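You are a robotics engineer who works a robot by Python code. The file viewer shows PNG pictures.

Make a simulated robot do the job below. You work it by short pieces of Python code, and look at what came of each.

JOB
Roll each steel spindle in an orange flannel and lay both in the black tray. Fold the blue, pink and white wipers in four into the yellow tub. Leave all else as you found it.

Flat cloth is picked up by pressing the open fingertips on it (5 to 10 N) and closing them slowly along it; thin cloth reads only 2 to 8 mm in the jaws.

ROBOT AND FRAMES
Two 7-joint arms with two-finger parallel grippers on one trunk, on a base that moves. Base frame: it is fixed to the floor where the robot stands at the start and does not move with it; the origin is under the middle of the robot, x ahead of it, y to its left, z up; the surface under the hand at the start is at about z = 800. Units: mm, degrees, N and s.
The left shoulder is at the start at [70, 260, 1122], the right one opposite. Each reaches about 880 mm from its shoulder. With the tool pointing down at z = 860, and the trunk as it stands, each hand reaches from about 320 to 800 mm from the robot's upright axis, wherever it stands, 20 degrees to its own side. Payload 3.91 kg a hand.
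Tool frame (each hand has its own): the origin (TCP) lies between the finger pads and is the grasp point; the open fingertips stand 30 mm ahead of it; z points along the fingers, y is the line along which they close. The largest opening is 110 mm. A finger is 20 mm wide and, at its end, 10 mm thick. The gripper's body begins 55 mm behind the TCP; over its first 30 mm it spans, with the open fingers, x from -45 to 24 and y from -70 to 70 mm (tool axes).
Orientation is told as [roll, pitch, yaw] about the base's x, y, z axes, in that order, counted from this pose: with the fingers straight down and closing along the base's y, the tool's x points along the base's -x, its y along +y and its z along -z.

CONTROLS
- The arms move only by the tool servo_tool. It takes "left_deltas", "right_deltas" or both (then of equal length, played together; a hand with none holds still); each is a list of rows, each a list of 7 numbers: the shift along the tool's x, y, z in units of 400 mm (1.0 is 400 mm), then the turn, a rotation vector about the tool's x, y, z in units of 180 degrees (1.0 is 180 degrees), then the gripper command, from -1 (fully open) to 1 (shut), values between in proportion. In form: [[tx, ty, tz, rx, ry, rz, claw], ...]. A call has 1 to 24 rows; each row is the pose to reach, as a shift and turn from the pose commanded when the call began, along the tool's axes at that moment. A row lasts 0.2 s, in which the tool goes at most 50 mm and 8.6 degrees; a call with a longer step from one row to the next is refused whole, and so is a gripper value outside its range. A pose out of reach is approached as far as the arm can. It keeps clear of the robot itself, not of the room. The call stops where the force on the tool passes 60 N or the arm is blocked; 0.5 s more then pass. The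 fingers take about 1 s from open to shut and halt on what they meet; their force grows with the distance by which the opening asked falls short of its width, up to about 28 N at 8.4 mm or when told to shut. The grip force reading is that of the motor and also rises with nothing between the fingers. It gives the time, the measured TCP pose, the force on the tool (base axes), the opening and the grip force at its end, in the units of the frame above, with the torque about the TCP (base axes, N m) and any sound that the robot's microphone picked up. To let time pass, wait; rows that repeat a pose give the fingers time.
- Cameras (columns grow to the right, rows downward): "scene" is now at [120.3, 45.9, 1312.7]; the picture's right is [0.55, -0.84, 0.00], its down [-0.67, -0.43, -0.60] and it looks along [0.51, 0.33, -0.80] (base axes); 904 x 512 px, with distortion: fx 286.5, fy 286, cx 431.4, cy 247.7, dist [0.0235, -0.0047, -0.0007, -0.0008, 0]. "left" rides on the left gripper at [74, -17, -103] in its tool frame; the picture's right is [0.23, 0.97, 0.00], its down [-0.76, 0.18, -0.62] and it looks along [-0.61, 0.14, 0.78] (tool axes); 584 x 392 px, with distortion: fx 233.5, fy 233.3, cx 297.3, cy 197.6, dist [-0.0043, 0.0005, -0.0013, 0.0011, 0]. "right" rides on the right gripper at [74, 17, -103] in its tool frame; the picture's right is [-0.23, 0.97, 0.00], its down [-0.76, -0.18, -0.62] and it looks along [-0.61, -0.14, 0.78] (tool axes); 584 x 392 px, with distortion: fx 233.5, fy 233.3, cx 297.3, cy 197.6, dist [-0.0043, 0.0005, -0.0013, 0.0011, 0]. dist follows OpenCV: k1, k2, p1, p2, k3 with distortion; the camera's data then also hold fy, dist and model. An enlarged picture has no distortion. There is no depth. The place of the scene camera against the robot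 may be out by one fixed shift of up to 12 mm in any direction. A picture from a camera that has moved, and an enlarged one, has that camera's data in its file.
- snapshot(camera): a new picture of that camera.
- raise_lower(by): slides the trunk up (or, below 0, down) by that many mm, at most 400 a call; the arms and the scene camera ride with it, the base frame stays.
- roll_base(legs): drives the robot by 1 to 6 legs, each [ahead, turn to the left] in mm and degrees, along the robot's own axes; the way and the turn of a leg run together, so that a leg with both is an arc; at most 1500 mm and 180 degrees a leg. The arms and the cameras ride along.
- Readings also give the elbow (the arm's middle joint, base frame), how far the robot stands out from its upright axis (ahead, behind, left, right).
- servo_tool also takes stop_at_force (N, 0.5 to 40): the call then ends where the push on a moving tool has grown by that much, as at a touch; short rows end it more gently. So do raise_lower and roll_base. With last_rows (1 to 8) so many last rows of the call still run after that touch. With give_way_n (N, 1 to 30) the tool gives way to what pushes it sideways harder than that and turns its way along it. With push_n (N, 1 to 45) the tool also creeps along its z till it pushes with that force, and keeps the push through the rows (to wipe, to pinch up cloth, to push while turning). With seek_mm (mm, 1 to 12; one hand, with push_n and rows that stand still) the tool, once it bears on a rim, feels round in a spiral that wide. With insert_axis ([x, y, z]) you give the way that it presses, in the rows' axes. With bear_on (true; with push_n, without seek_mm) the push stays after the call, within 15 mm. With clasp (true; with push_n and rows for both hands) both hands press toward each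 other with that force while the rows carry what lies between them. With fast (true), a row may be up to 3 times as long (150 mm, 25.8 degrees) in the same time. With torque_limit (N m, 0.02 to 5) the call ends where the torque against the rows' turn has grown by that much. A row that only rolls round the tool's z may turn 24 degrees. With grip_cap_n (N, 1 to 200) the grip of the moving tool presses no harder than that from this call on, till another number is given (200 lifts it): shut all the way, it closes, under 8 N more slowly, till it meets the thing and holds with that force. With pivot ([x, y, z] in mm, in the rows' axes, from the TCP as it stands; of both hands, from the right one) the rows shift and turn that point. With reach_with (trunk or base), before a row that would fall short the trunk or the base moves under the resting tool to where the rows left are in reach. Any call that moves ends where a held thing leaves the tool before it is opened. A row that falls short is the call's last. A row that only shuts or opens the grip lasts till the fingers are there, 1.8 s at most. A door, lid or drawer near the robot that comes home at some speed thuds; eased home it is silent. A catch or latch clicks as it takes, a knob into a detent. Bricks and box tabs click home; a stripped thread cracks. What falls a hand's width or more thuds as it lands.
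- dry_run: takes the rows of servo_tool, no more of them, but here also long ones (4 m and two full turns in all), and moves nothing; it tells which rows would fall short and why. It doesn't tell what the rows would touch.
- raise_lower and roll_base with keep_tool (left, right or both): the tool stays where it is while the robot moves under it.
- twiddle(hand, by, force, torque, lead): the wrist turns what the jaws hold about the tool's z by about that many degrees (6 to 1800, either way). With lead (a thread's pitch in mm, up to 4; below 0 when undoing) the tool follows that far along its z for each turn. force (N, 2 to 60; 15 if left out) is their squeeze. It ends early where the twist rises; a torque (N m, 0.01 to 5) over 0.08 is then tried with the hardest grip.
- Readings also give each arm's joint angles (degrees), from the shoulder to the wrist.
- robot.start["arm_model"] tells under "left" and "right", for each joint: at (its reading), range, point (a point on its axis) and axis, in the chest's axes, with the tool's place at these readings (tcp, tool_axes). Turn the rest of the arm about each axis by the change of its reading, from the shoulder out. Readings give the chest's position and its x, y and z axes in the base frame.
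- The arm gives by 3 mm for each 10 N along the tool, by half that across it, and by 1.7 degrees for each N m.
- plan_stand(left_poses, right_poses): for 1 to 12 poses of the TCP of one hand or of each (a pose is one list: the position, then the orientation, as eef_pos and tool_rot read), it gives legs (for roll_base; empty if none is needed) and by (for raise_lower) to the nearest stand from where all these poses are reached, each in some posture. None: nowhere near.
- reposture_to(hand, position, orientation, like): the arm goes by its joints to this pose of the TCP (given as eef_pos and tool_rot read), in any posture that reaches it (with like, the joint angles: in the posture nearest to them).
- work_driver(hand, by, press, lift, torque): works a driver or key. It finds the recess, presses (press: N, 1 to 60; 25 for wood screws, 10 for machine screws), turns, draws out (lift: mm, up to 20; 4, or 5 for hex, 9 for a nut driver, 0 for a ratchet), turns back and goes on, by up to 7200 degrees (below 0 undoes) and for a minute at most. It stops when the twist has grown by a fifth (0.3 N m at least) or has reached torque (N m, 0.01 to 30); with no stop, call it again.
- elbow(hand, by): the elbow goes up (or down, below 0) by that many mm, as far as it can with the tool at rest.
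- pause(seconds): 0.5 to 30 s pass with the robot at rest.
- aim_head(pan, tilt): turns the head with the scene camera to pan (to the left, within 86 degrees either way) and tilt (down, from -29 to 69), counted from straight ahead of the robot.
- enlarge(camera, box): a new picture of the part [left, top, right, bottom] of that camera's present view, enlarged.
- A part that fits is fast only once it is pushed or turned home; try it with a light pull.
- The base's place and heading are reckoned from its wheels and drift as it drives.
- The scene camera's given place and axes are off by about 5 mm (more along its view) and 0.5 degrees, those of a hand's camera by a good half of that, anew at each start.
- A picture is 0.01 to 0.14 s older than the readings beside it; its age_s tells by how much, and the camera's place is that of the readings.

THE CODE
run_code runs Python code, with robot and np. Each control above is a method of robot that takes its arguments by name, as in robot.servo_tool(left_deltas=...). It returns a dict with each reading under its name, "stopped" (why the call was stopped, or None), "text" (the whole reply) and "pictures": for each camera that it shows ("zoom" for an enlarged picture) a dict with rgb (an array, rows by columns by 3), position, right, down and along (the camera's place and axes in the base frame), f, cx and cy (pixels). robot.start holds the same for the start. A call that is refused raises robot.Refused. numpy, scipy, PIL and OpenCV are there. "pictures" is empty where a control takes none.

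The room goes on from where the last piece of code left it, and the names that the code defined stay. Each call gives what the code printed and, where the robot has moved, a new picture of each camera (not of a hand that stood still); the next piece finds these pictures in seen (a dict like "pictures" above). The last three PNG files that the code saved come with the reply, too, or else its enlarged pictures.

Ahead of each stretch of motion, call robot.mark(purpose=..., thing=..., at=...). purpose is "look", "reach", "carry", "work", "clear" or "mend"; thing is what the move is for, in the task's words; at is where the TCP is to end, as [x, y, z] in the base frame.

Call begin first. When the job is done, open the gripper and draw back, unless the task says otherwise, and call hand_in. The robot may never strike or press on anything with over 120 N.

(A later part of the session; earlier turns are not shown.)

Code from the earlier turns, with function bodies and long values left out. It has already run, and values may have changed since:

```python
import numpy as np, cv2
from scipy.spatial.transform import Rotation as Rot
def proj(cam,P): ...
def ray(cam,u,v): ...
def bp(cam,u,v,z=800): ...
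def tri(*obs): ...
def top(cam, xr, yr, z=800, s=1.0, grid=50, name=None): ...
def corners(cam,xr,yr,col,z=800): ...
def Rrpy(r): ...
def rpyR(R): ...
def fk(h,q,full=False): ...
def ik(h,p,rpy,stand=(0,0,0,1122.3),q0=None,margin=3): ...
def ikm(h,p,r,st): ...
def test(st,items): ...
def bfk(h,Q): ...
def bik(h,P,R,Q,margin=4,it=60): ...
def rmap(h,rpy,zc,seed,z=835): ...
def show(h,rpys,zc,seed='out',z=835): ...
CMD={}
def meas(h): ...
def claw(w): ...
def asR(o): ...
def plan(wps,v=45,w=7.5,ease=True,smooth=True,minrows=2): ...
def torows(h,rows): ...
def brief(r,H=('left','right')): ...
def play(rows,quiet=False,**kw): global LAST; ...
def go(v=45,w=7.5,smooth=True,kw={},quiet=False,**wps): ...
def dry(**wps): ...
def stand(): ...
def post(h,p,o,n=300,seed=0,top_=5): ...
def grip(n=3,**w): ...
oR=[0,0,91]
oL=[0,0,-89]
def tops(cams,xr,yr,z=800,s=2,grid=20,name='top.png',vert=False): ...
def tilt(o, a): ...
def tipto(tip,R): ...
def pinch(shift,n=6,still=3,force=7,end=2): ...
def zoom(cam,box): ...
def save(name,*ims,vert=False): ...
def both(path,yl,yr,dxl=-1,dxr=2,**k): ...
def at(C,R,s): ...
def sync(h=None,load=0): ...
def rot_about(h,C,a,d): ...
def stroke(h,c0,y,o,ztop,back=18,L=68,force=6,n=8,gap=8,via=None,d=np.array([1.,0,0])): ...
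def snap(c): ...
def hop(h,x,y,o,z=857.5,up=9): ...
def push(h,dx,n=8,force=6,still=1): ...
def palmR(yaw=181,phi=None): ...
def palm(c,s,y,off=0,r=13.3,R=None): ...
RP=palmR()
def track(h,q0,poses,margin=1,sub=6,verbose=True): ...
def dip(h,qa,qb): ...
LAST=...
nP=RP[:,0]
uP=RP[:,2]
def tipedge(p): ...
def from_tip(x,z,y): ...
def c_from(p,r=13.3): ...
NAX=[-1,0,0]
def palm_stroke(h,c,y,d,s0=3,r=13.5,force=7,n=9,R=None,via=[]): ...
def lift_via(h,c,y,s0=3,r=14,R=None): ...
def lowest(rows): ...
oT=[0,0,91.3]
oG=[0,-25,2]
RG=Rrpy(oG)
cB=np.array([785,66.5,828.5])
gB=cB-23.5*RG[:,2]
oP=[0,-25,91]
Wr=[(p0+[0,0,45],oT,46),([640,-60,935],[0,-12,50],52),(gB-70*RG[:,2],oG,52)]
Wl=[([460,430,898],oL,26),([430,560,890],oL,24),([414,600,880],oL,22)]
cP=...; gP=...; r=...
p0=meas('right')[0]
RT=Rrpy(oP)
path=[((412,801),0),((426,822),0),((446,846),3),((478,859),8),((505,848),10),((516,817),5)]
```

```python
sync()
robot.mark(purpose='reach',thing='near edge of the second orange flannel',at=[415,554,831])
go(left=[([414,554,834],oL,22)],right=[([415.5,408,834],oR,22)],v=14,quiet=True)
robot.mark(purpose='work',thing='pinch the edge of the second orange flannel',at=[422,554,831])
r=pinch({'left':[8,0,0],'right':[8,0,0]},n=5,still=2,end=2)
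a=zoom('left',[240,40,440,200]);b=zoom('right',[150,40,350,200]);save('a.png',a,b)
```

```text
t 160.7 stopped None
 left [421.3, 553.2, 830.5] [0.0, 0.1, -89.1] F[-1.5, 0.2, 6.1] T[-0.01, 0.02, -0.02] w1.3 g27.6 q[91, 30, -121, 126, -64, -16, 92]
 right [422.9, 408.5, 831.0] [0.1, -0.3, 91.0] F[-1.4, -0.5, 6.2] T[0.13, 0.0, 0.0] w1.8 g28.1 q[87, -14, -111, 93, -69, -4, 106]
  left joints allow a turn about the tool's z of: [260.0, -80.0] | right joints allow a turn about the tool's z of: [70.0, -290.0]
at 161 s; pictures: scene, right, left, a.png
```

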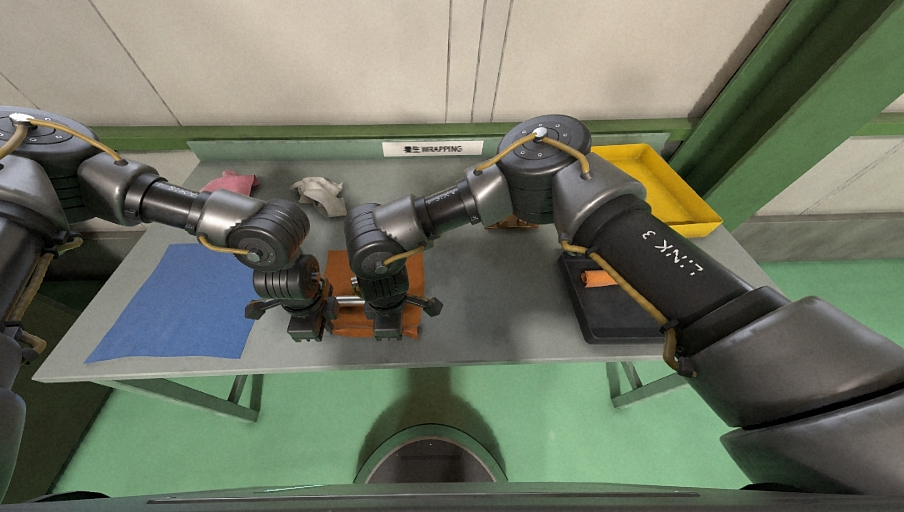

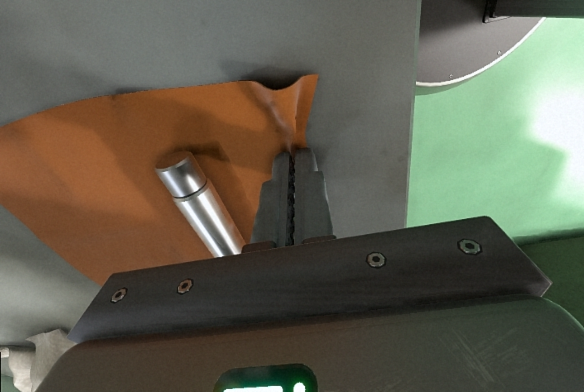

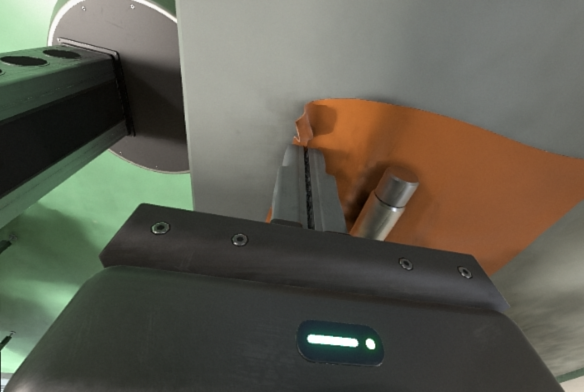

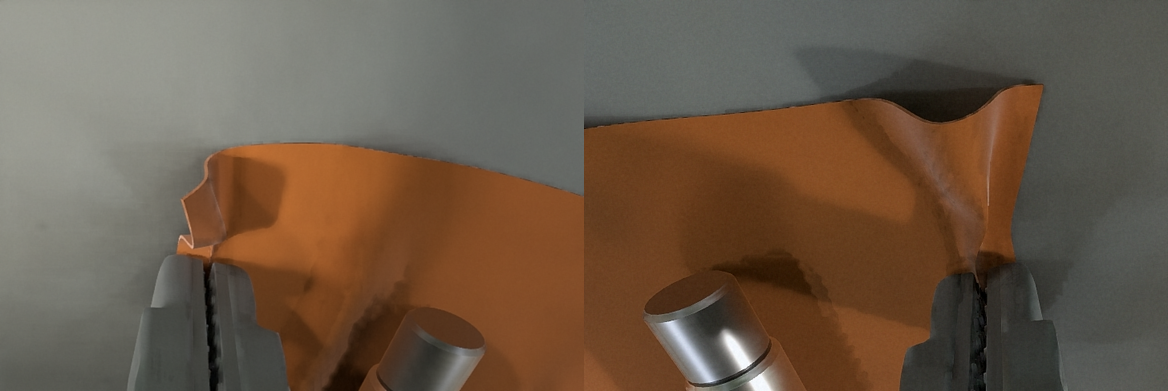

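```python
path=[((428,821),0,0),((446,845),3,0),((477,858),7,0),((504,850),10,0),((519,833),8,0),((521,817),4,0)]
robot.mark(purpose='work',thing='fold the flannel edge over the second spindle',at=tipto([521,554,817],tilt(oL,4)).tolist())
both(path,554,408,dxl=-1,dxr=1,v=[14,14,14,14,11,7])
a=zoom('left',[180,30,420,210]);b=zoom('right',[170,30,410,210]);save('a.png',a,b)
tops([snap('left'),snap('right'),zoom('scene',[280,230,460,350])],(440,660),(340,620),z=814,s=2)
```

```text
t 163.9 stopped None
 left [523.2, 554.5, 846.6] [-4.2, 0.2, -89.0] F[0.0, -0.4, 0.0] T[-0.02, 0.02, -0.02] w1.3 g27.9 q[94, 27, -119, 103, -64, 2, 75]
 right [524.8, 407.5, 846.9] [3.7, 0.1, 91.1] F[0.3, 0.5, 1.0] T[0.03, 0.05, 0.0] w1.8 g28.2 q[89, -15, -113, 69, -68, 11, 85]
  left joints allow a turn about the tool's z of: [250.0, -100.0] | right joints allow a turn about the tool's z of: [90.0, -280.0]
at 164 s; pictures: scene, right, left, a.png, top.png
```

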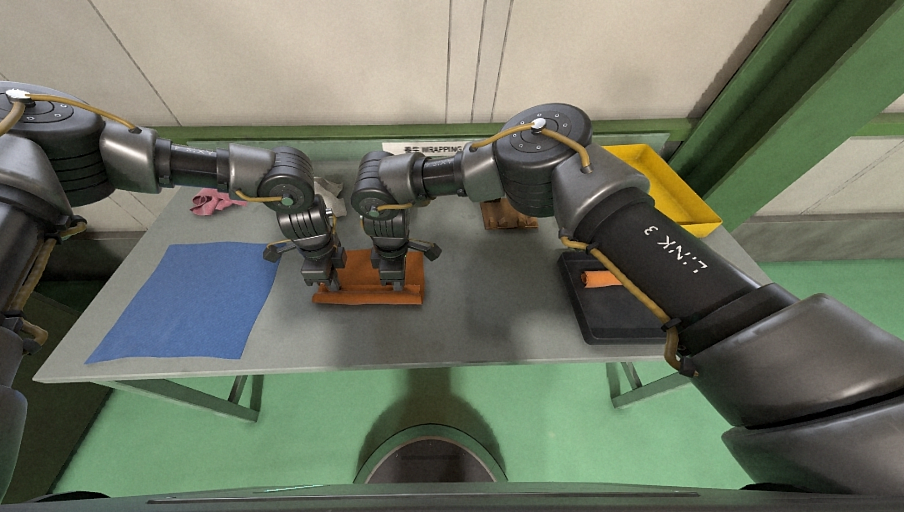

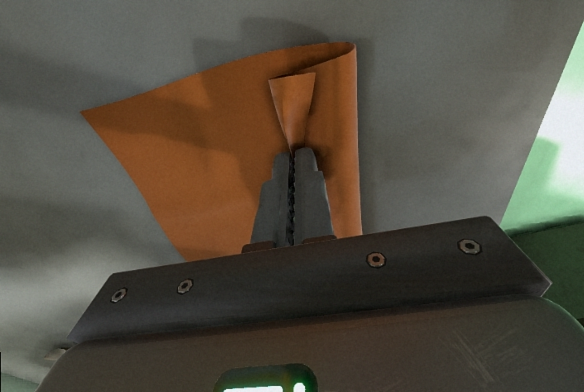

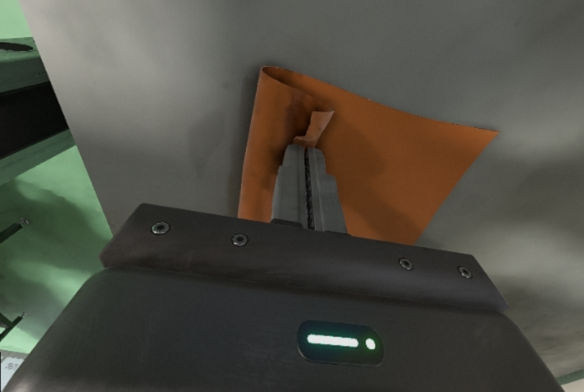

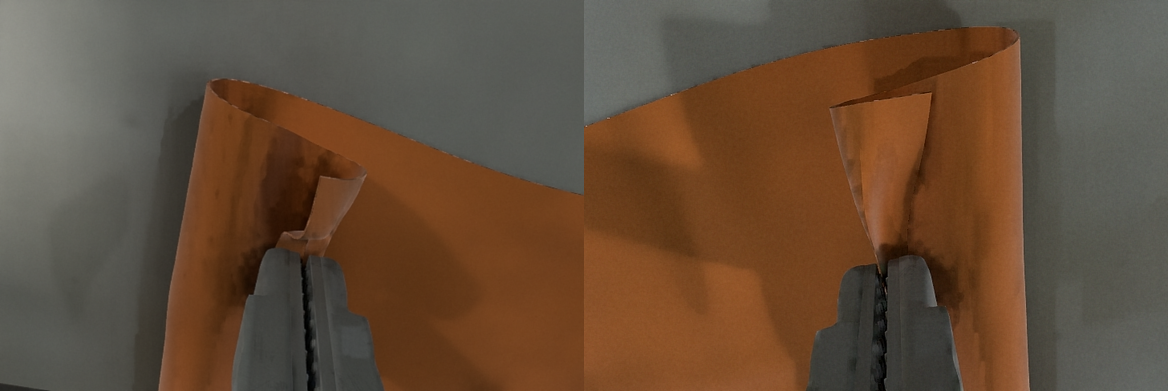

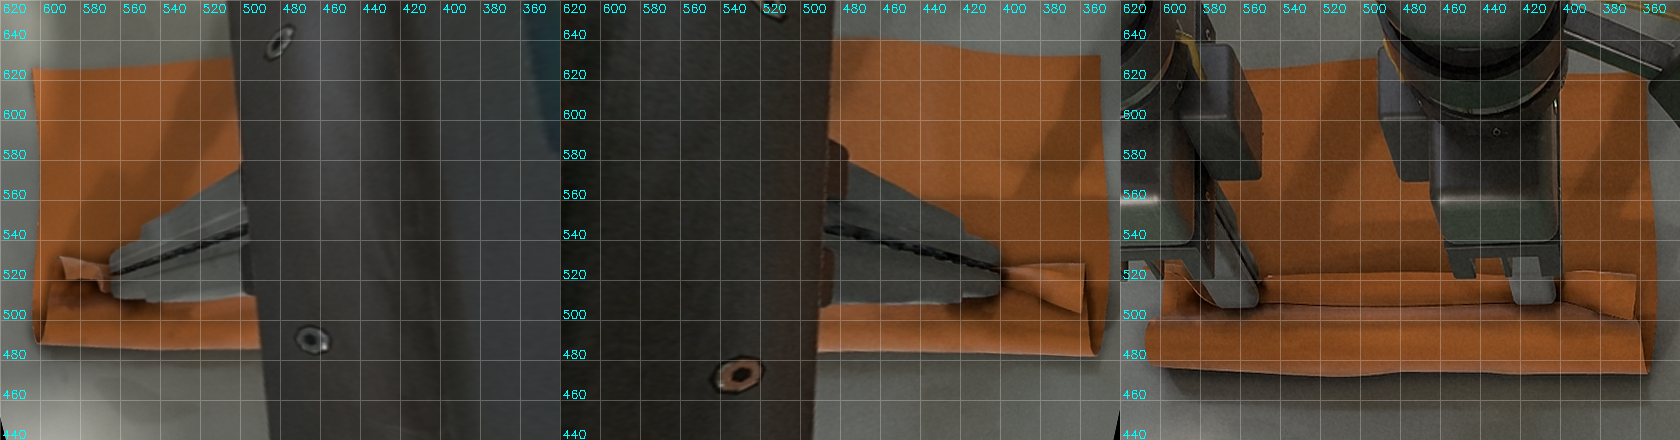

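```python
sync()
robot.mark(purpose='clear',thing='edge of the second flannel',at=[525,554,880])
both([((522,816),4,4),((525,816),4,9),((526,818),3,10),((526,836),0,10)],554,408,dxl=-1,dxr=1,v=[2,2,3,9],quiet=True)
paL=np.array([505,495,935.]);oaL=[0,0,-123]
robot.mark(purpose='reach',thing='second roll, to roll it up',at=palm(498,3,481).tolist())
go(left=[([524,552,885],oL,25),(paL,oaL,90)],right=[([530,395,885],oR,20),([575,285,905],[0,-20,91],45)],v=[18,30])
a=zoom('left',[130,0,480,230]);b=zoom('right',[170,100,410,260]);save('a.png',a,b)
tops([snap('left'),zoom('scene',[280,230,460,350])],(440,660),(340,620),z=814,s=2.5)
```

```text
t 167.3 stopped None
 left [504.5, 495.6, 934.5] [0.3, 0.0, -123.2] F[0.0, 0.0, 0.2] T[-0.01, 0.02, -0.01] w90.1 g0.1 q[105, 22, -115, 115, -67, 4, 57]
 right [574.9, 285.6, 905.1] [0.0, -19.9, 91.1] F[-0.3, -0.4, 0.0] T[0.07, -0.03, -0.02] w45.3 g0.1 q[92, 18, -105, 93, -56, 6, 76]
  left joints allow a turn about the tool's z of: [230.0, -110.0] | right joints allow a turn about the tool's z of: [100.0, -260.0]
at 167 s; pictures: scene, right, left, a.png, top.png
```

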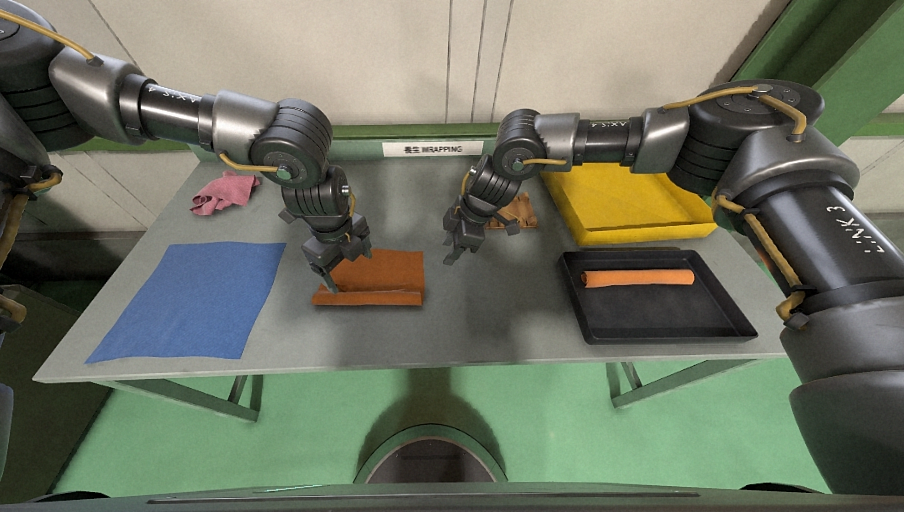

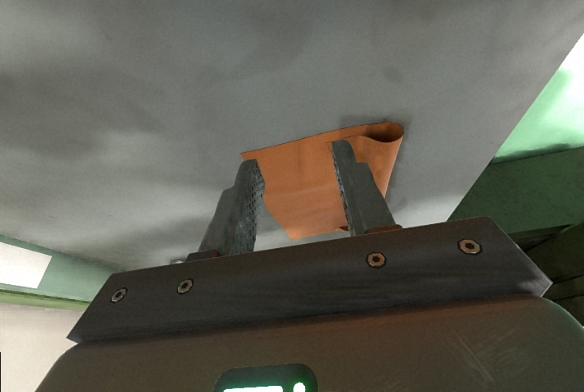

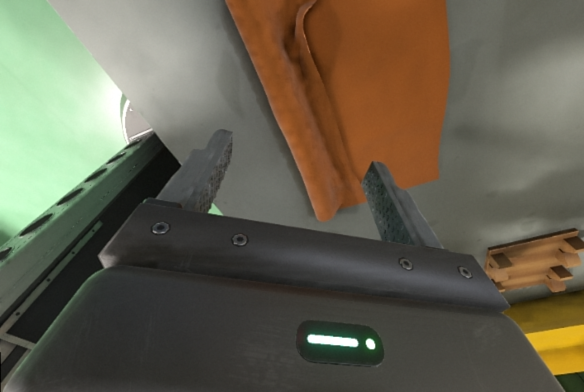

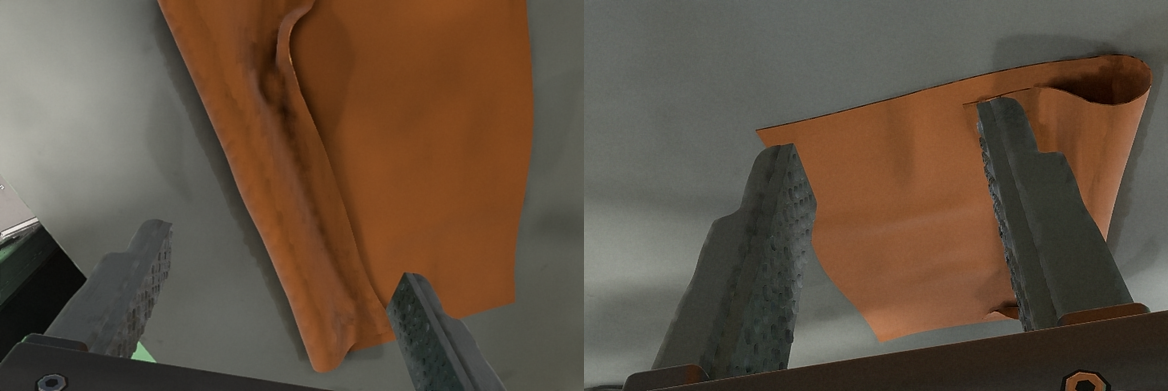

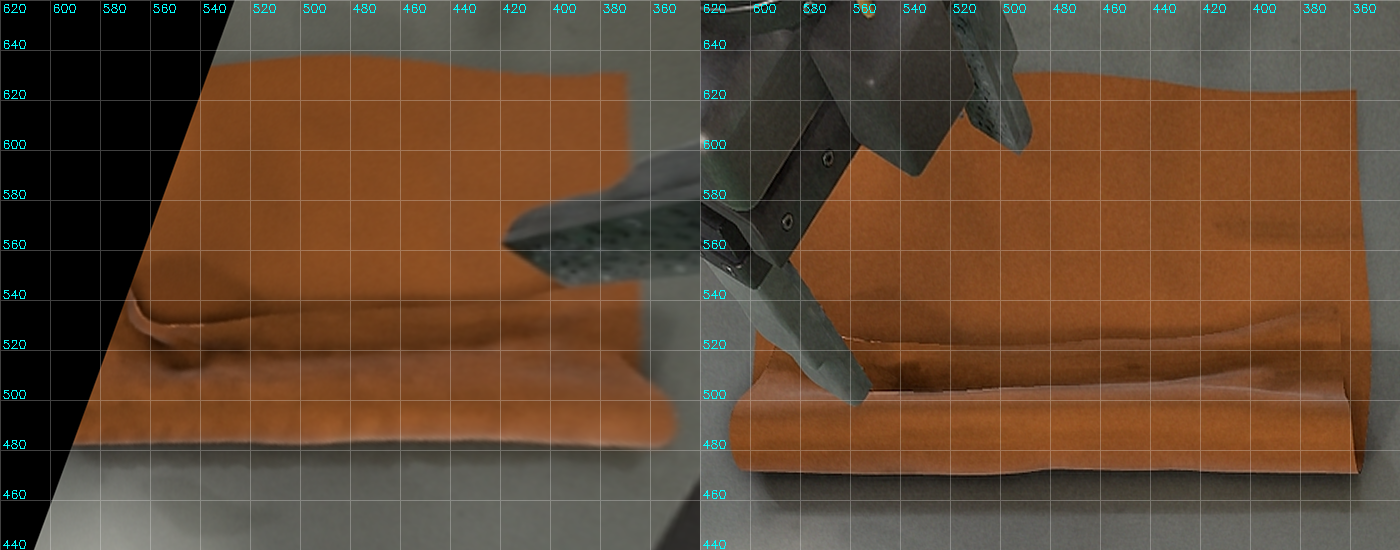

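```python
pbL=palm(498,3,481)+[25,0,78]
qb=track('left',[76,23,-127,120,-29,-95,-28],[(pbL,RP)],verbose=False)[-1][0]
zs_=dip('left',np.array(LAST['left_joint angles']),qb);print(np.round(qb),zs_)
if min(zs_)>838:
    r=robot.reposture_to(hand='left',position=pbL.tolist(),orientation=rpyR(RP).tolist(),like=qb.tolist());LAST=dict(r);sync('left');brief(r,['left'])
    dry(left=[(palm(c,s,481),RP,90) for c,s in [(497,3),(540,46),(540,3),(583,46),(583,3),(630,46)]])
    tops([snap('left'),zoom('scene',[280,230,460,350])],(440,660),(340,620),z=814,s=2.5)
```

```text
[  70.   31. -110.  135.  -15. -103.  -57.] [904. 877. 858. 847. 843. 846. 855. 866. 878. 890. 901.]
t 170.2 stopped None
 left [509.8, 481.3, 924.4] [1.8, 62.9, -177.7] F[-2.5, -0.2, -0.6] T[0.0, -0.25, 0.02] w90.1 g0.0 q[68, 32, -107, 135, -17, -103, -59]
every row is in reach
at 170 s; pictures: scene, left, top.png
```

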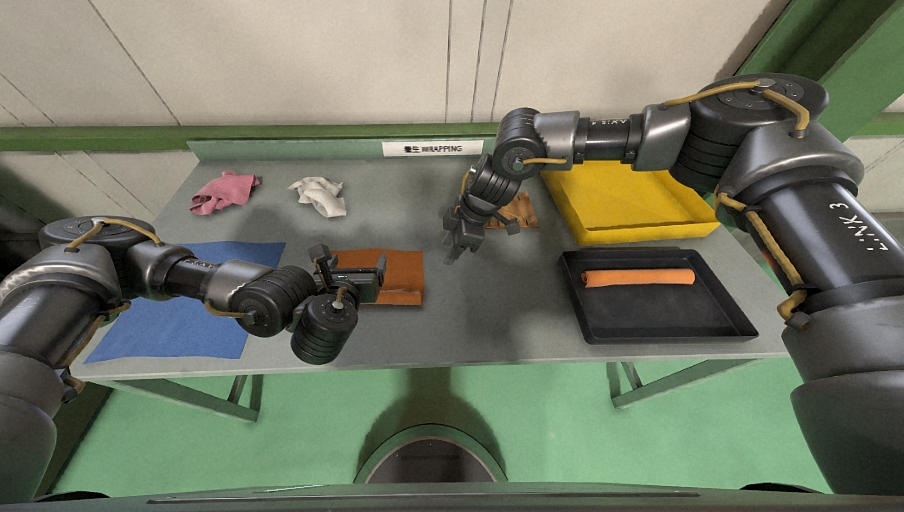

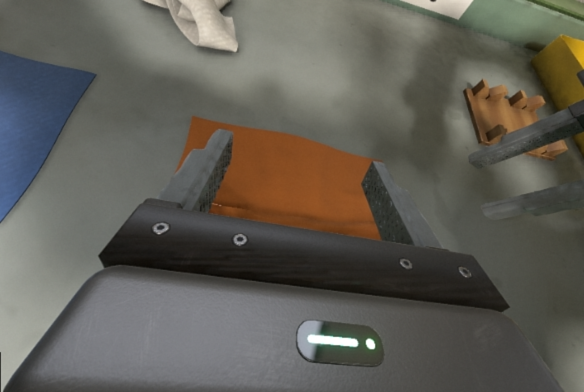

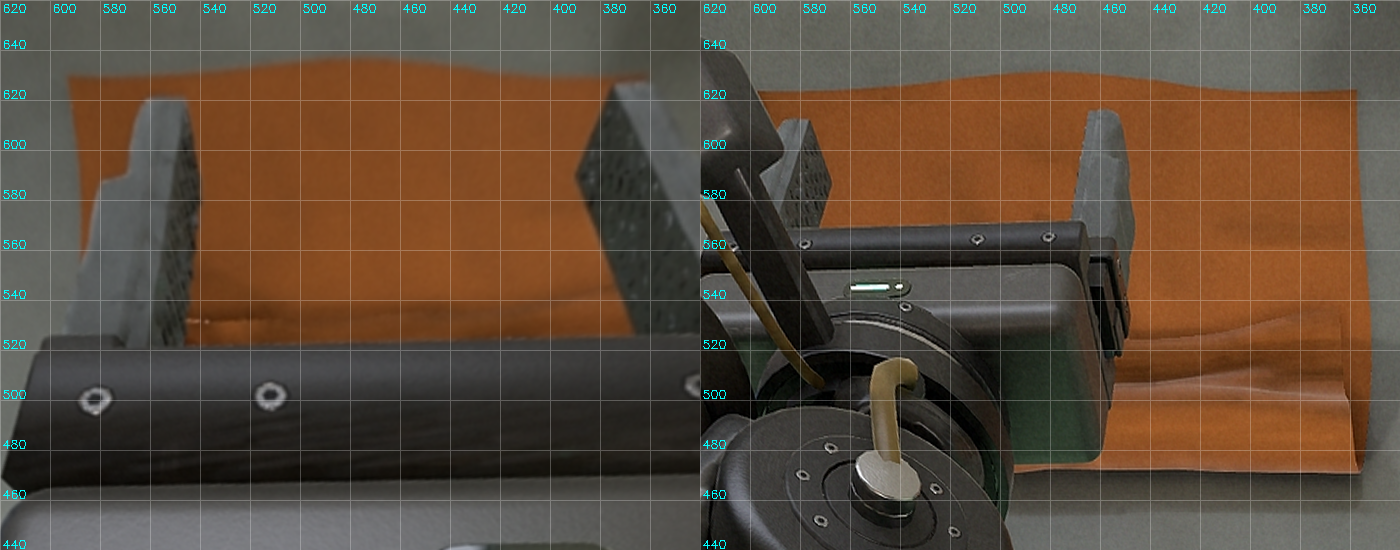

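```python
robot.mark(purpose='work',thing='roll the second spindle in its flannel',at=palm(540,46,480).tolist())
palm_stroke('left',496.5,480,44,force=5.5,via=[palm(497,4,480,14)])
save('a.png',zoom('left',[0,60,524,300]),zoom('right',[230,90,410,230]))
tops([snap('left'),zoom('scene',[280,220,460,340])],(440,660),(340,620),z=814,s=2.5)
```

```text
t 172.7 stopped None
 left [481.8, 481.2, 846.1] [2.0, 62.9, -178.1] F[-2.4, -0.1, -0.8] T[-0.01, -0.27, 0.01] w90.1 g0.1 q[61, 27, -110, 128, -43, -106, -29]
  left hand out of reach, approached as far as the arm can: row 1 (row 1: the arm would meet the robot's body; short by 0.0 mm and 0.0 degrees) | left joints allow a turn about the tool's z of: [140.0, 0.0]
c,s (np.float64(512.9), np.float64(-12.6)) tip [504.  481.  823.6]
at 173 s; pictures: scene, left, a.png, top.png
```

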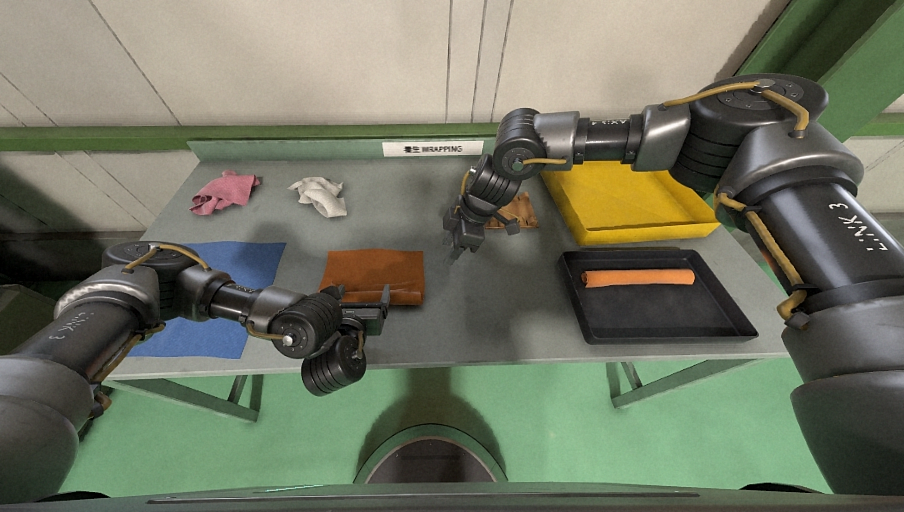

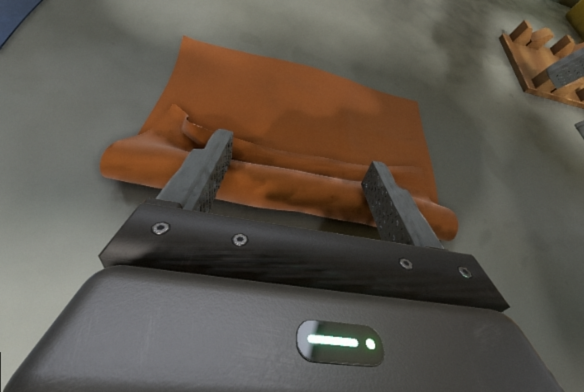

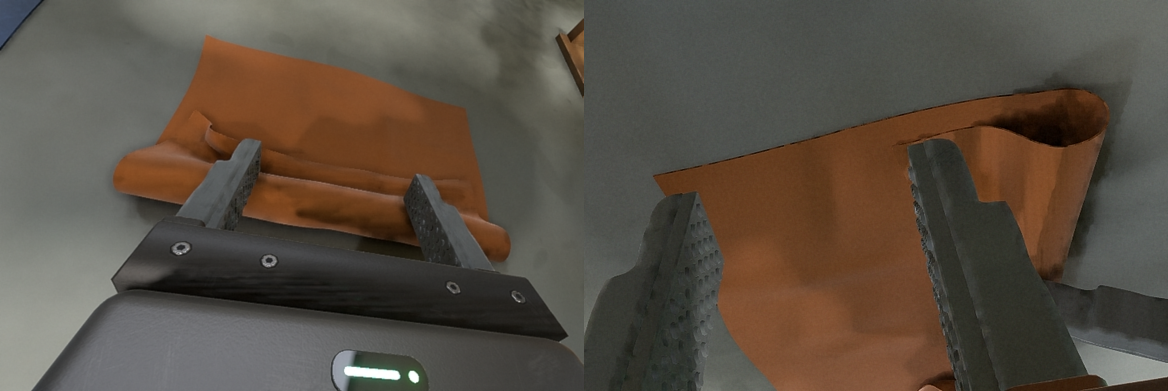

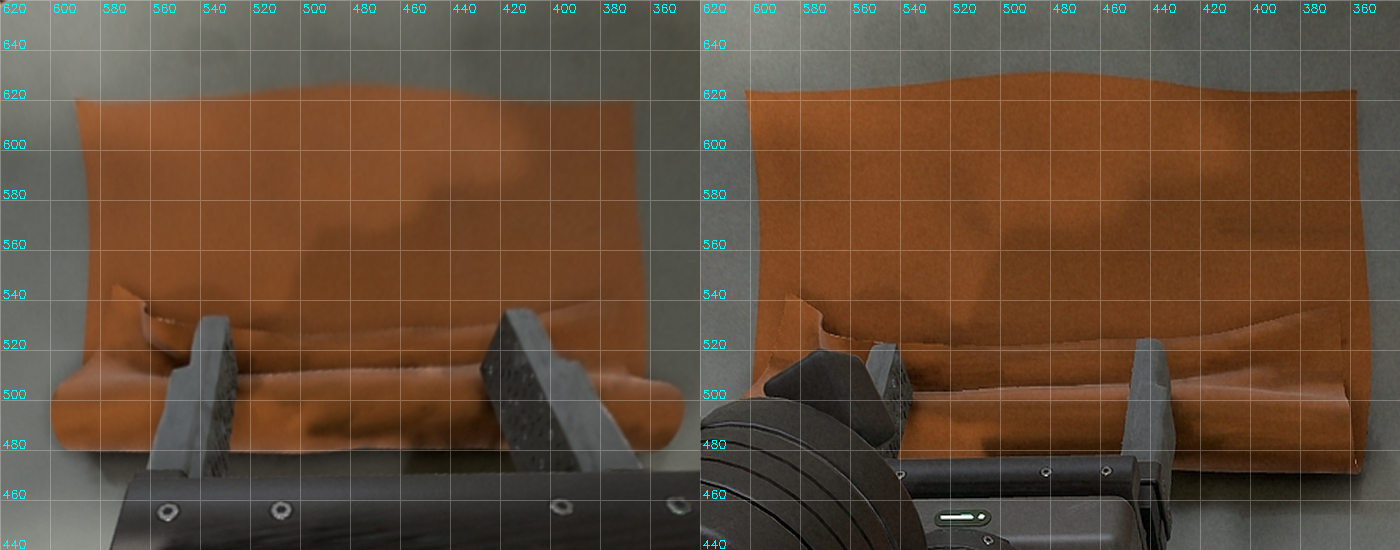

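```python
def c_from(p,r=13.3):
    p=np.array([p[0],0,p[2]]);c=(p@nP-(r+10)-nP[2]*(799.8+r))/nP[0]; s=(p-np.array([c,0,799.8+r]))@uP+30
    return round(c,1),round(s,1)
CMD['left']=(meas('left')[0],RP)
r=play({'left':[(palm(496+d,4+d,480.5,off),RP,90) for d,off in [(1.5,-0.8),(5,-1.2),(9,-1.2),(13,-1.2)]]})
p0=CMD['left'][0];fw=np.array([1,0.0175,0])
r=play({'left':[(p0+(fw+uP)*30*(k+1)/6,RP,90) for k in range(6)]},push_n=5.5,insert_axis=NAX)
print(c_from(meas('left')[0]))
save('a.png',zoom('left',[0,60,524,300]),zoom('right',[230,90,410,230]))
tops([snap('left'),zoom('scene',[280,220,460,340])],(440,660),(340,620),z=814,s=2.5)
```

```text
t 174.0 stopped None
 left [508.6, 480.2, 838.8] [1.9, 63.0, -178.2] F[-2.5, -0.1, -0.8] T[0.0, -0.27, 0.01] w90.1 g0.0 q[64, 26, -112, 123, -47, -101, -24]
  left joints allow a turn about the tool's z of: [150.0, 0.0]
t 175.7 stopped None
 left [557.1, 479.8, 821.6] [0.2, 64.5, -179.5] F[-8.1, -2.4, 23.7] T[0.53, -0.69, 0.07] w90.0 g0.0 q[73, 18, -122, 112, -53, -93, -7]
  left joints allow a turn about the tool's z of: [180.0, -210.0]
(np.float64(522.5), np.float64(57.0))
at 176 s; pictures: scene, left, a.png, top.png
```

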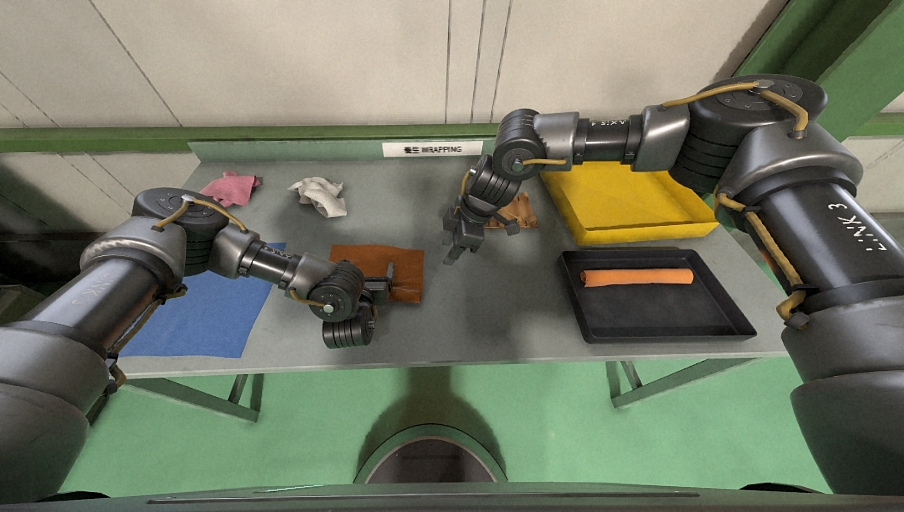

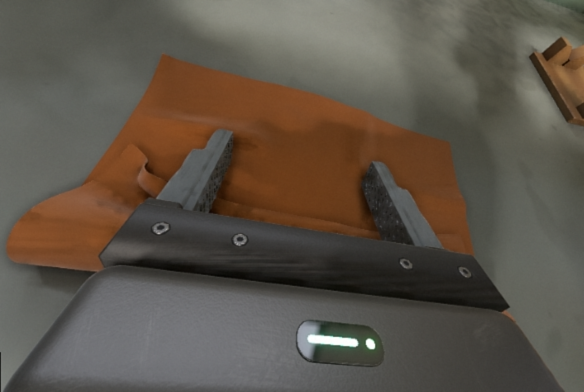

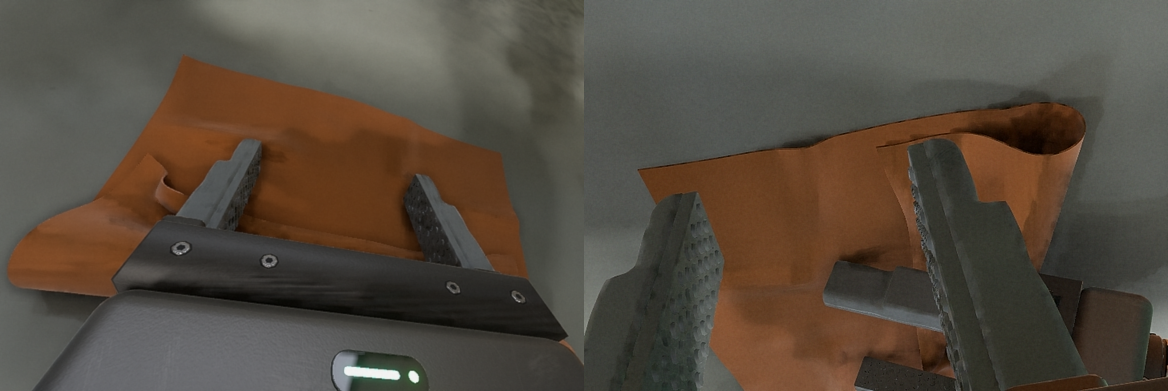

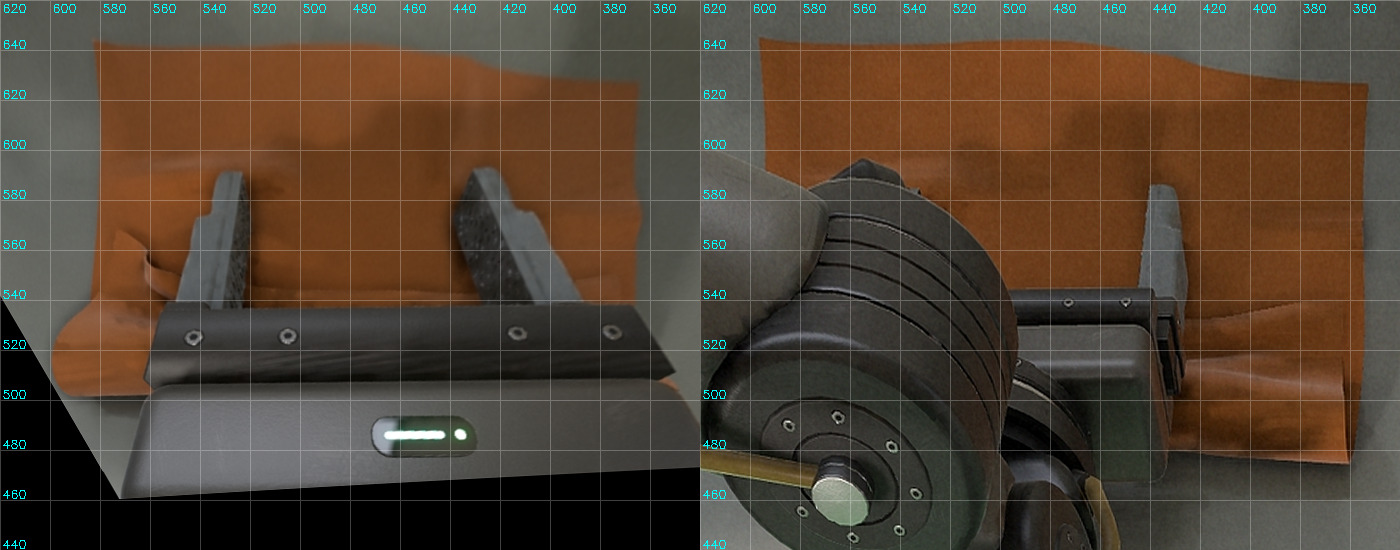

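```python
m=meas('left')[0];CMD['left']=(m+[1,0,-3.3],RP)
robot.mark(purpose='mend',thing='second roll',at=palm(510,8,480,12).tolist())
go(left=[(m+[0,0,6],RP,90),(m+[-8,0,20],RP,90),(palm(510,9,479,13),RP,90)],v=[6,12,18])
tops([snap('left'),zoom('scene',[280,220,460,340])],(440,680),(340,620),z=814,s=2.5)
```

```text
t 177.5 stopped None
 left [507.9, 481.1, 849.9] [1.9, 62.9, -178.1] F[-2.2, -0.1, -0.8] T[0.01, -0.25, 0.01] w90.1 g0.1 q[62, 28, -107, 125, -47, -102, -28]
  left joints allow a turn about the tool's z of: [150.0, 0.0]
at 178 s; pictures: scene, left, top.png
```

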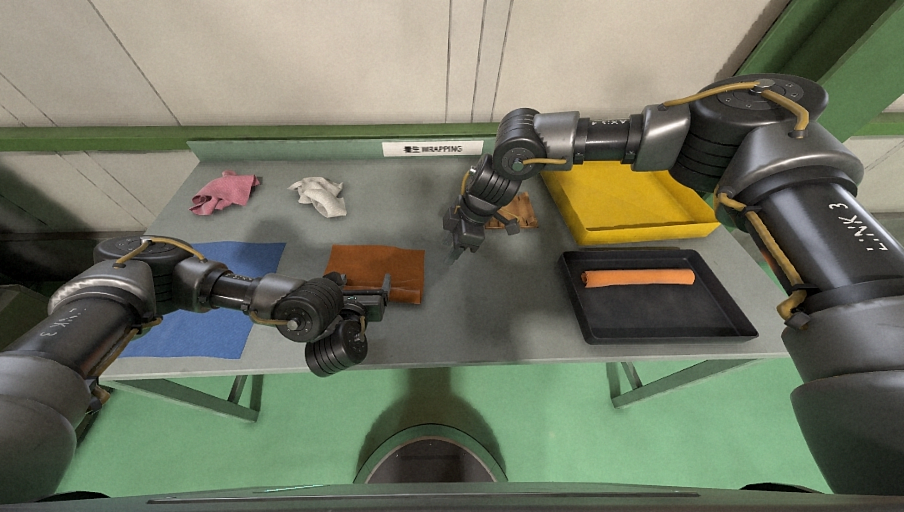

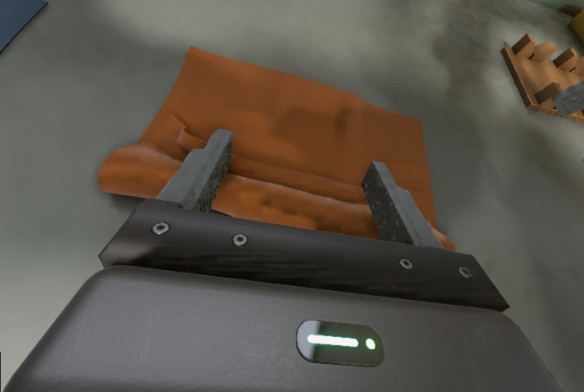

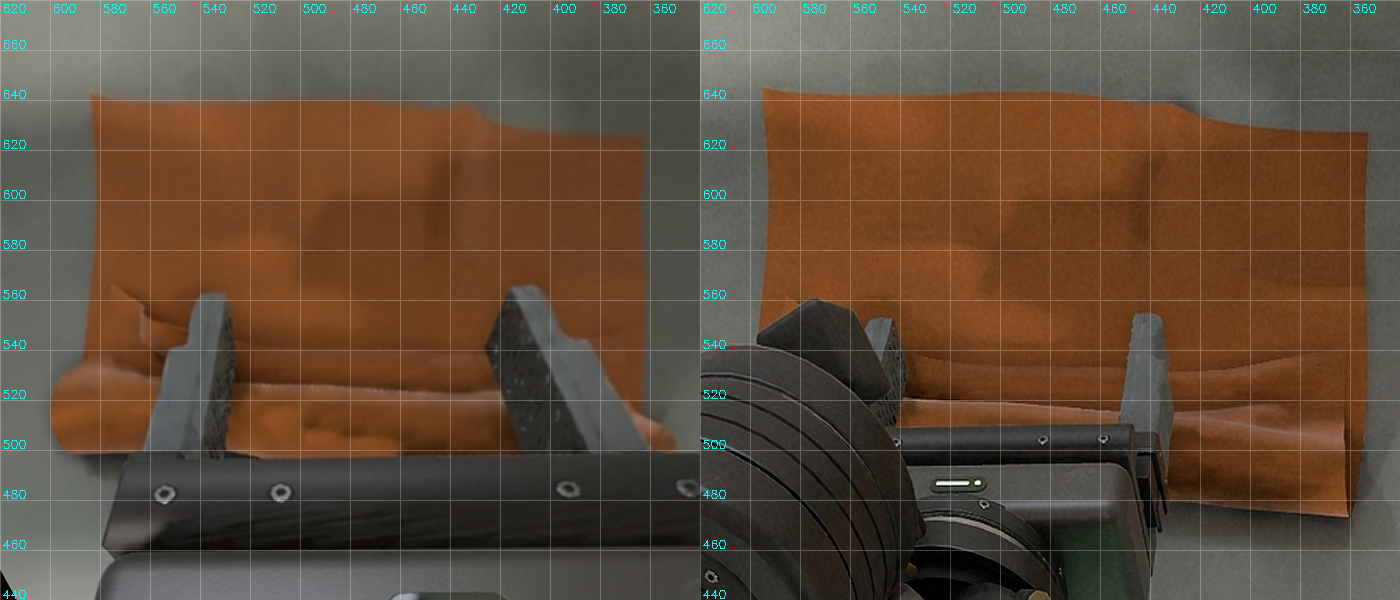

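```python
RP2=Rot.from_euler('z',-4.3,degrees=True).as_matrix()@RP
CMD['left']=(meas('left')[0],RP)
robot.mark(purpose='work',thing='roll the second spindle in its flannel',at=palm(545,46,478,R=RP2).tolist())
go(left=[(palm(510,12,480,4,R=RP2),RP2,90)],v=8,quiet=True)
r=go(left=[(palm(510,12,480,4,R=RP2)+[0,0,-12],RP2,90)],v=3,kw=dict(stop_at_force=4))
def c_from2(p,R,y0=480,r=13.3):
    n=R[:,0];u=R[:,2]
    c=((p-np.array([0,y0,799.8+r]))@n-(r+10))/n[0];s=(p-np.array([c,y0,799.8+r]))@u+30
    return round(c,1),round(s,1)
print(c_from2(meas('left')[0],RP2))
```

```text
t 179.7 stopped stopped in row 5 (left hand): the force on the tool changed by as much as was asked; the commanded pose now lies on the row's line, as far along as the tool got
 left [507.4, 480.0, 839.4] [1.5, 63.2, 177.1] F[-2.4, -0.2, 1.2] T[0.08, -0.3, 0.02] w90.1 g0.1 q[67, 24, -115, 124, -56, -100, -14]
  left joints allow a turn about the tool's z of: [160.0, -190.0] | stopped in row 5 (left hand): the force on the tool changed by as much as was asked; the commanded pose now lies on the row's line, as far along as the tool got
(np.float64(507.7), np.float64(17.8))
at 180 s; pictures: scene, left
```

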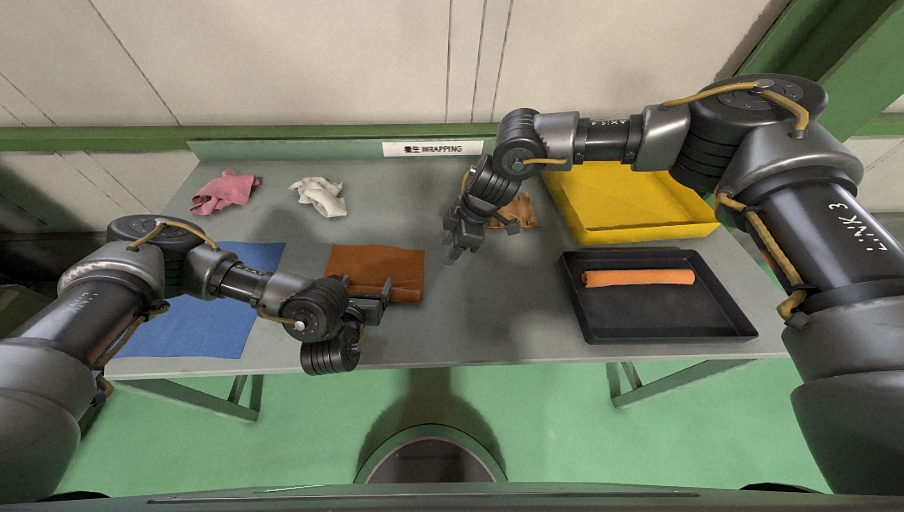

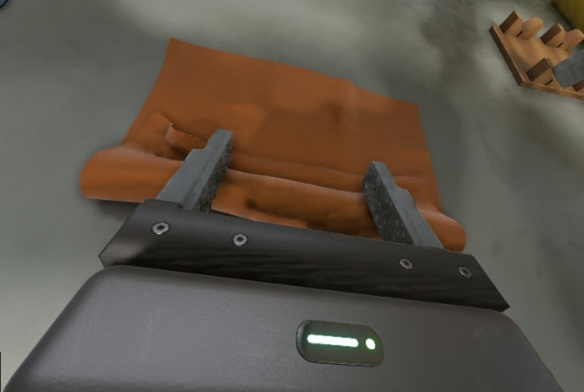

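```python
p0=meas('left')[0];CMD['left']=(p0,RP2);u2=RP2[:,2];fw2=np.array([u2[0],u2[1],0]);fw2/=np.linalg.norm(fw2)
r=play({'left':[(p0,RP2,90)]*2+[(p0+(fw2+u2)*28*(k+1)/6,RP2,90) for k in range(6)]},push_n=6,insert_axis=NAX)
print(c_from2(meas('left')[0],RP2))
save('a.png',zoom('left',[0,60,524,300]),zoom('right',[230,90,410,230]))
tops([snap('left'),zoom('scene',[280,220,460,340])],(440,680),(340,620),z=814,s=2.5)
```

```text
t 181.9 stopped None
 left [557.0, 475.9, 825.5] [0.9, 63.0, 176.4] F[-2.9, -0.4, 12.7] T[0.36, -0.03, 0.01] w90.1 g0.1 q[78, 14, -129, 113, -62, -89, 9]
  left joints allow a turn about the tool's z of: [190.0, -190.0]
(np.float64(530.2), np.float64(48.5))
at 182 s; pictures: scene, left, a.png, top.png
```

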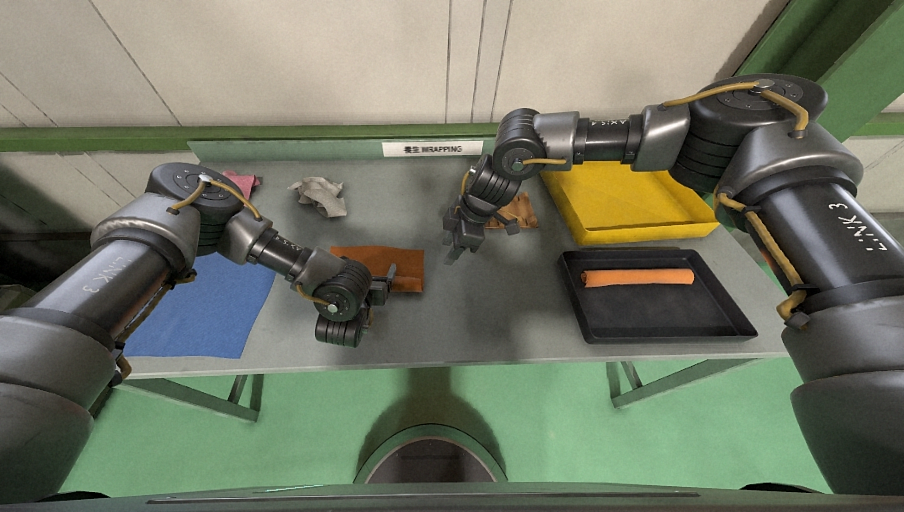

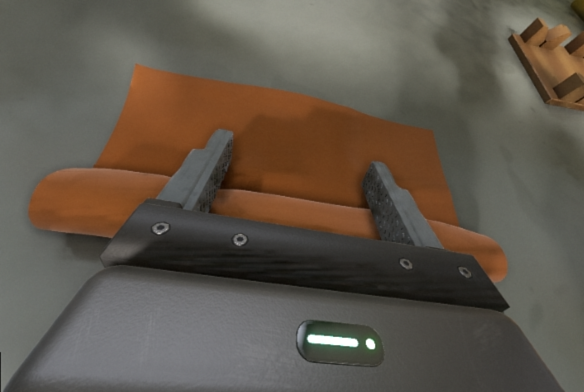

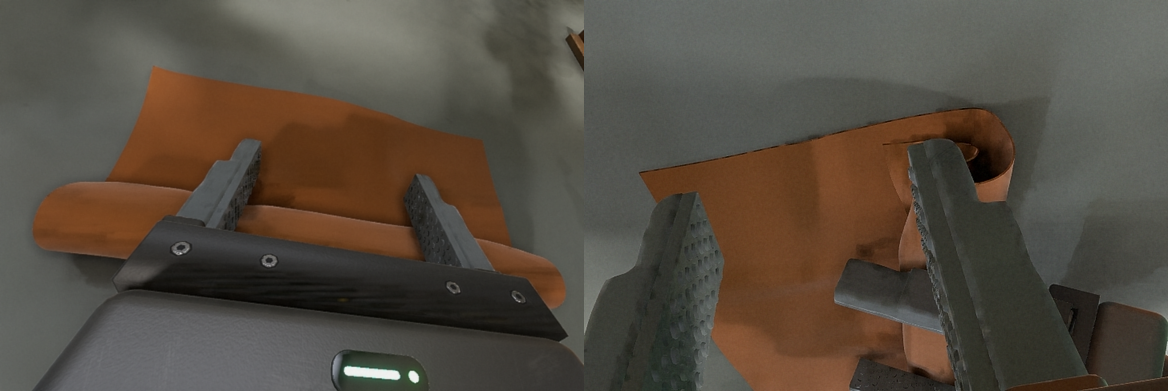

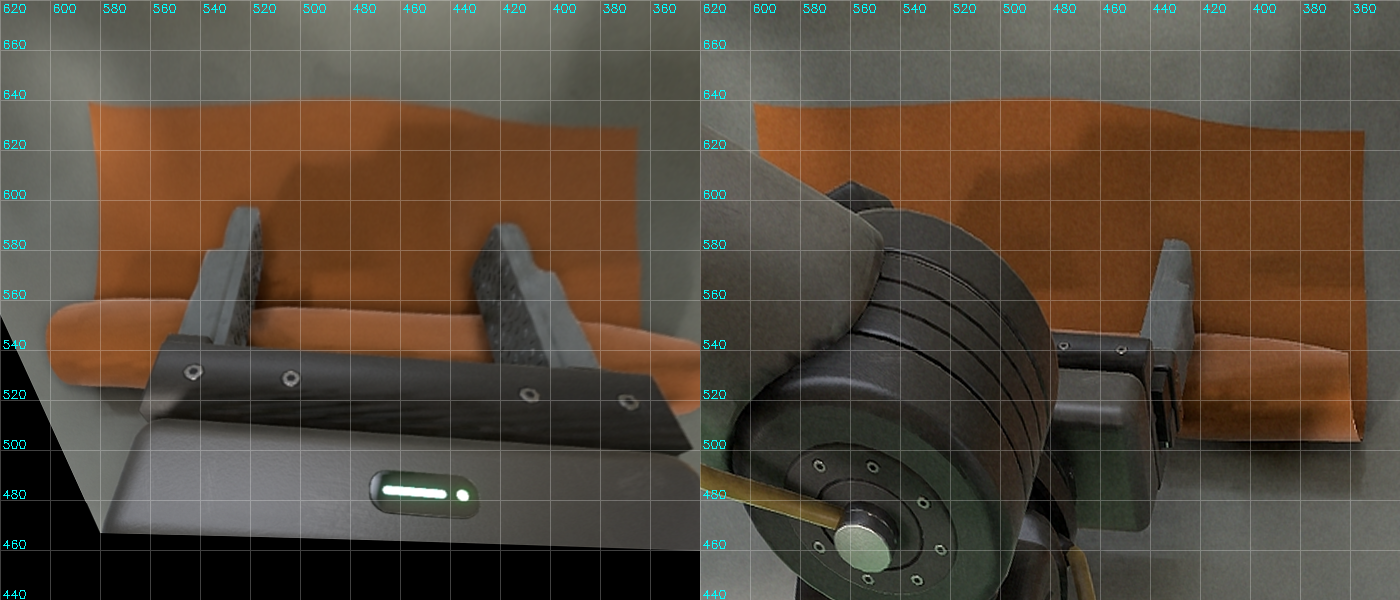

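```python
RP2=Rot.from_euler('z',-3.8,degrees=True).as_matrix()@RP
def palm_stroke(h,c,y,d,s0=4,r=13.5,force=7,n=8,R=None,via=[]):
    u=R[:,2];fw=np.array([u[0],u[1],0]);fw/=np.linalg.norm(fw)
    go(**{h:[(p,R,90) for p in via]+[(palm(c,s0,y,0.8,r,R),R,90)]},v=[9]+[25]*(len(via)-1)+[8],quiet=True)
    p0=CMD[h][0]
    r_=play({h:[(p0,R,90)]*3+[(p0+(fw+u)*d*(k+1)/n,R,90) for k in range(n)]},push_n=force,insert_axis=NAX)
    print('c,s',c_from2(meas(h)[0],R,y,r))
    return r_
m=meas('left')[0];CMD['left']=(m+[0,0,-2],RP2)
robot.mark(purpose='work',thing='roll the second spindle in its flannel',at=palm(572,43,476,R=RP2).tolist())
palm_stroke('left',533,478,38,r=13.6,force=6,R=RP2,via=lift_via('left',533,478,R=RP2))
tops([snap('left'),zoom('scene',[280,210,460,330])],(480,700),(340,620),z=814,s=2.5)
```

```text
t 185.9 stopped None
 left [589.9, 474.2, 824.5] [0.7, 63.1, 176.2] F[-0.8, -1.1, 11.8] T[0.36, 0.01, 0.03] w90.1 g0.1 q[88, 1, -147, 108, -57, -80, 24]
  left joints allow a turn about the tool's z of: [200.0, -190.0]
c,s (np.float64(559.8), np.float64(51.9))
at 186 s; pictures: scene, left, top.png
```

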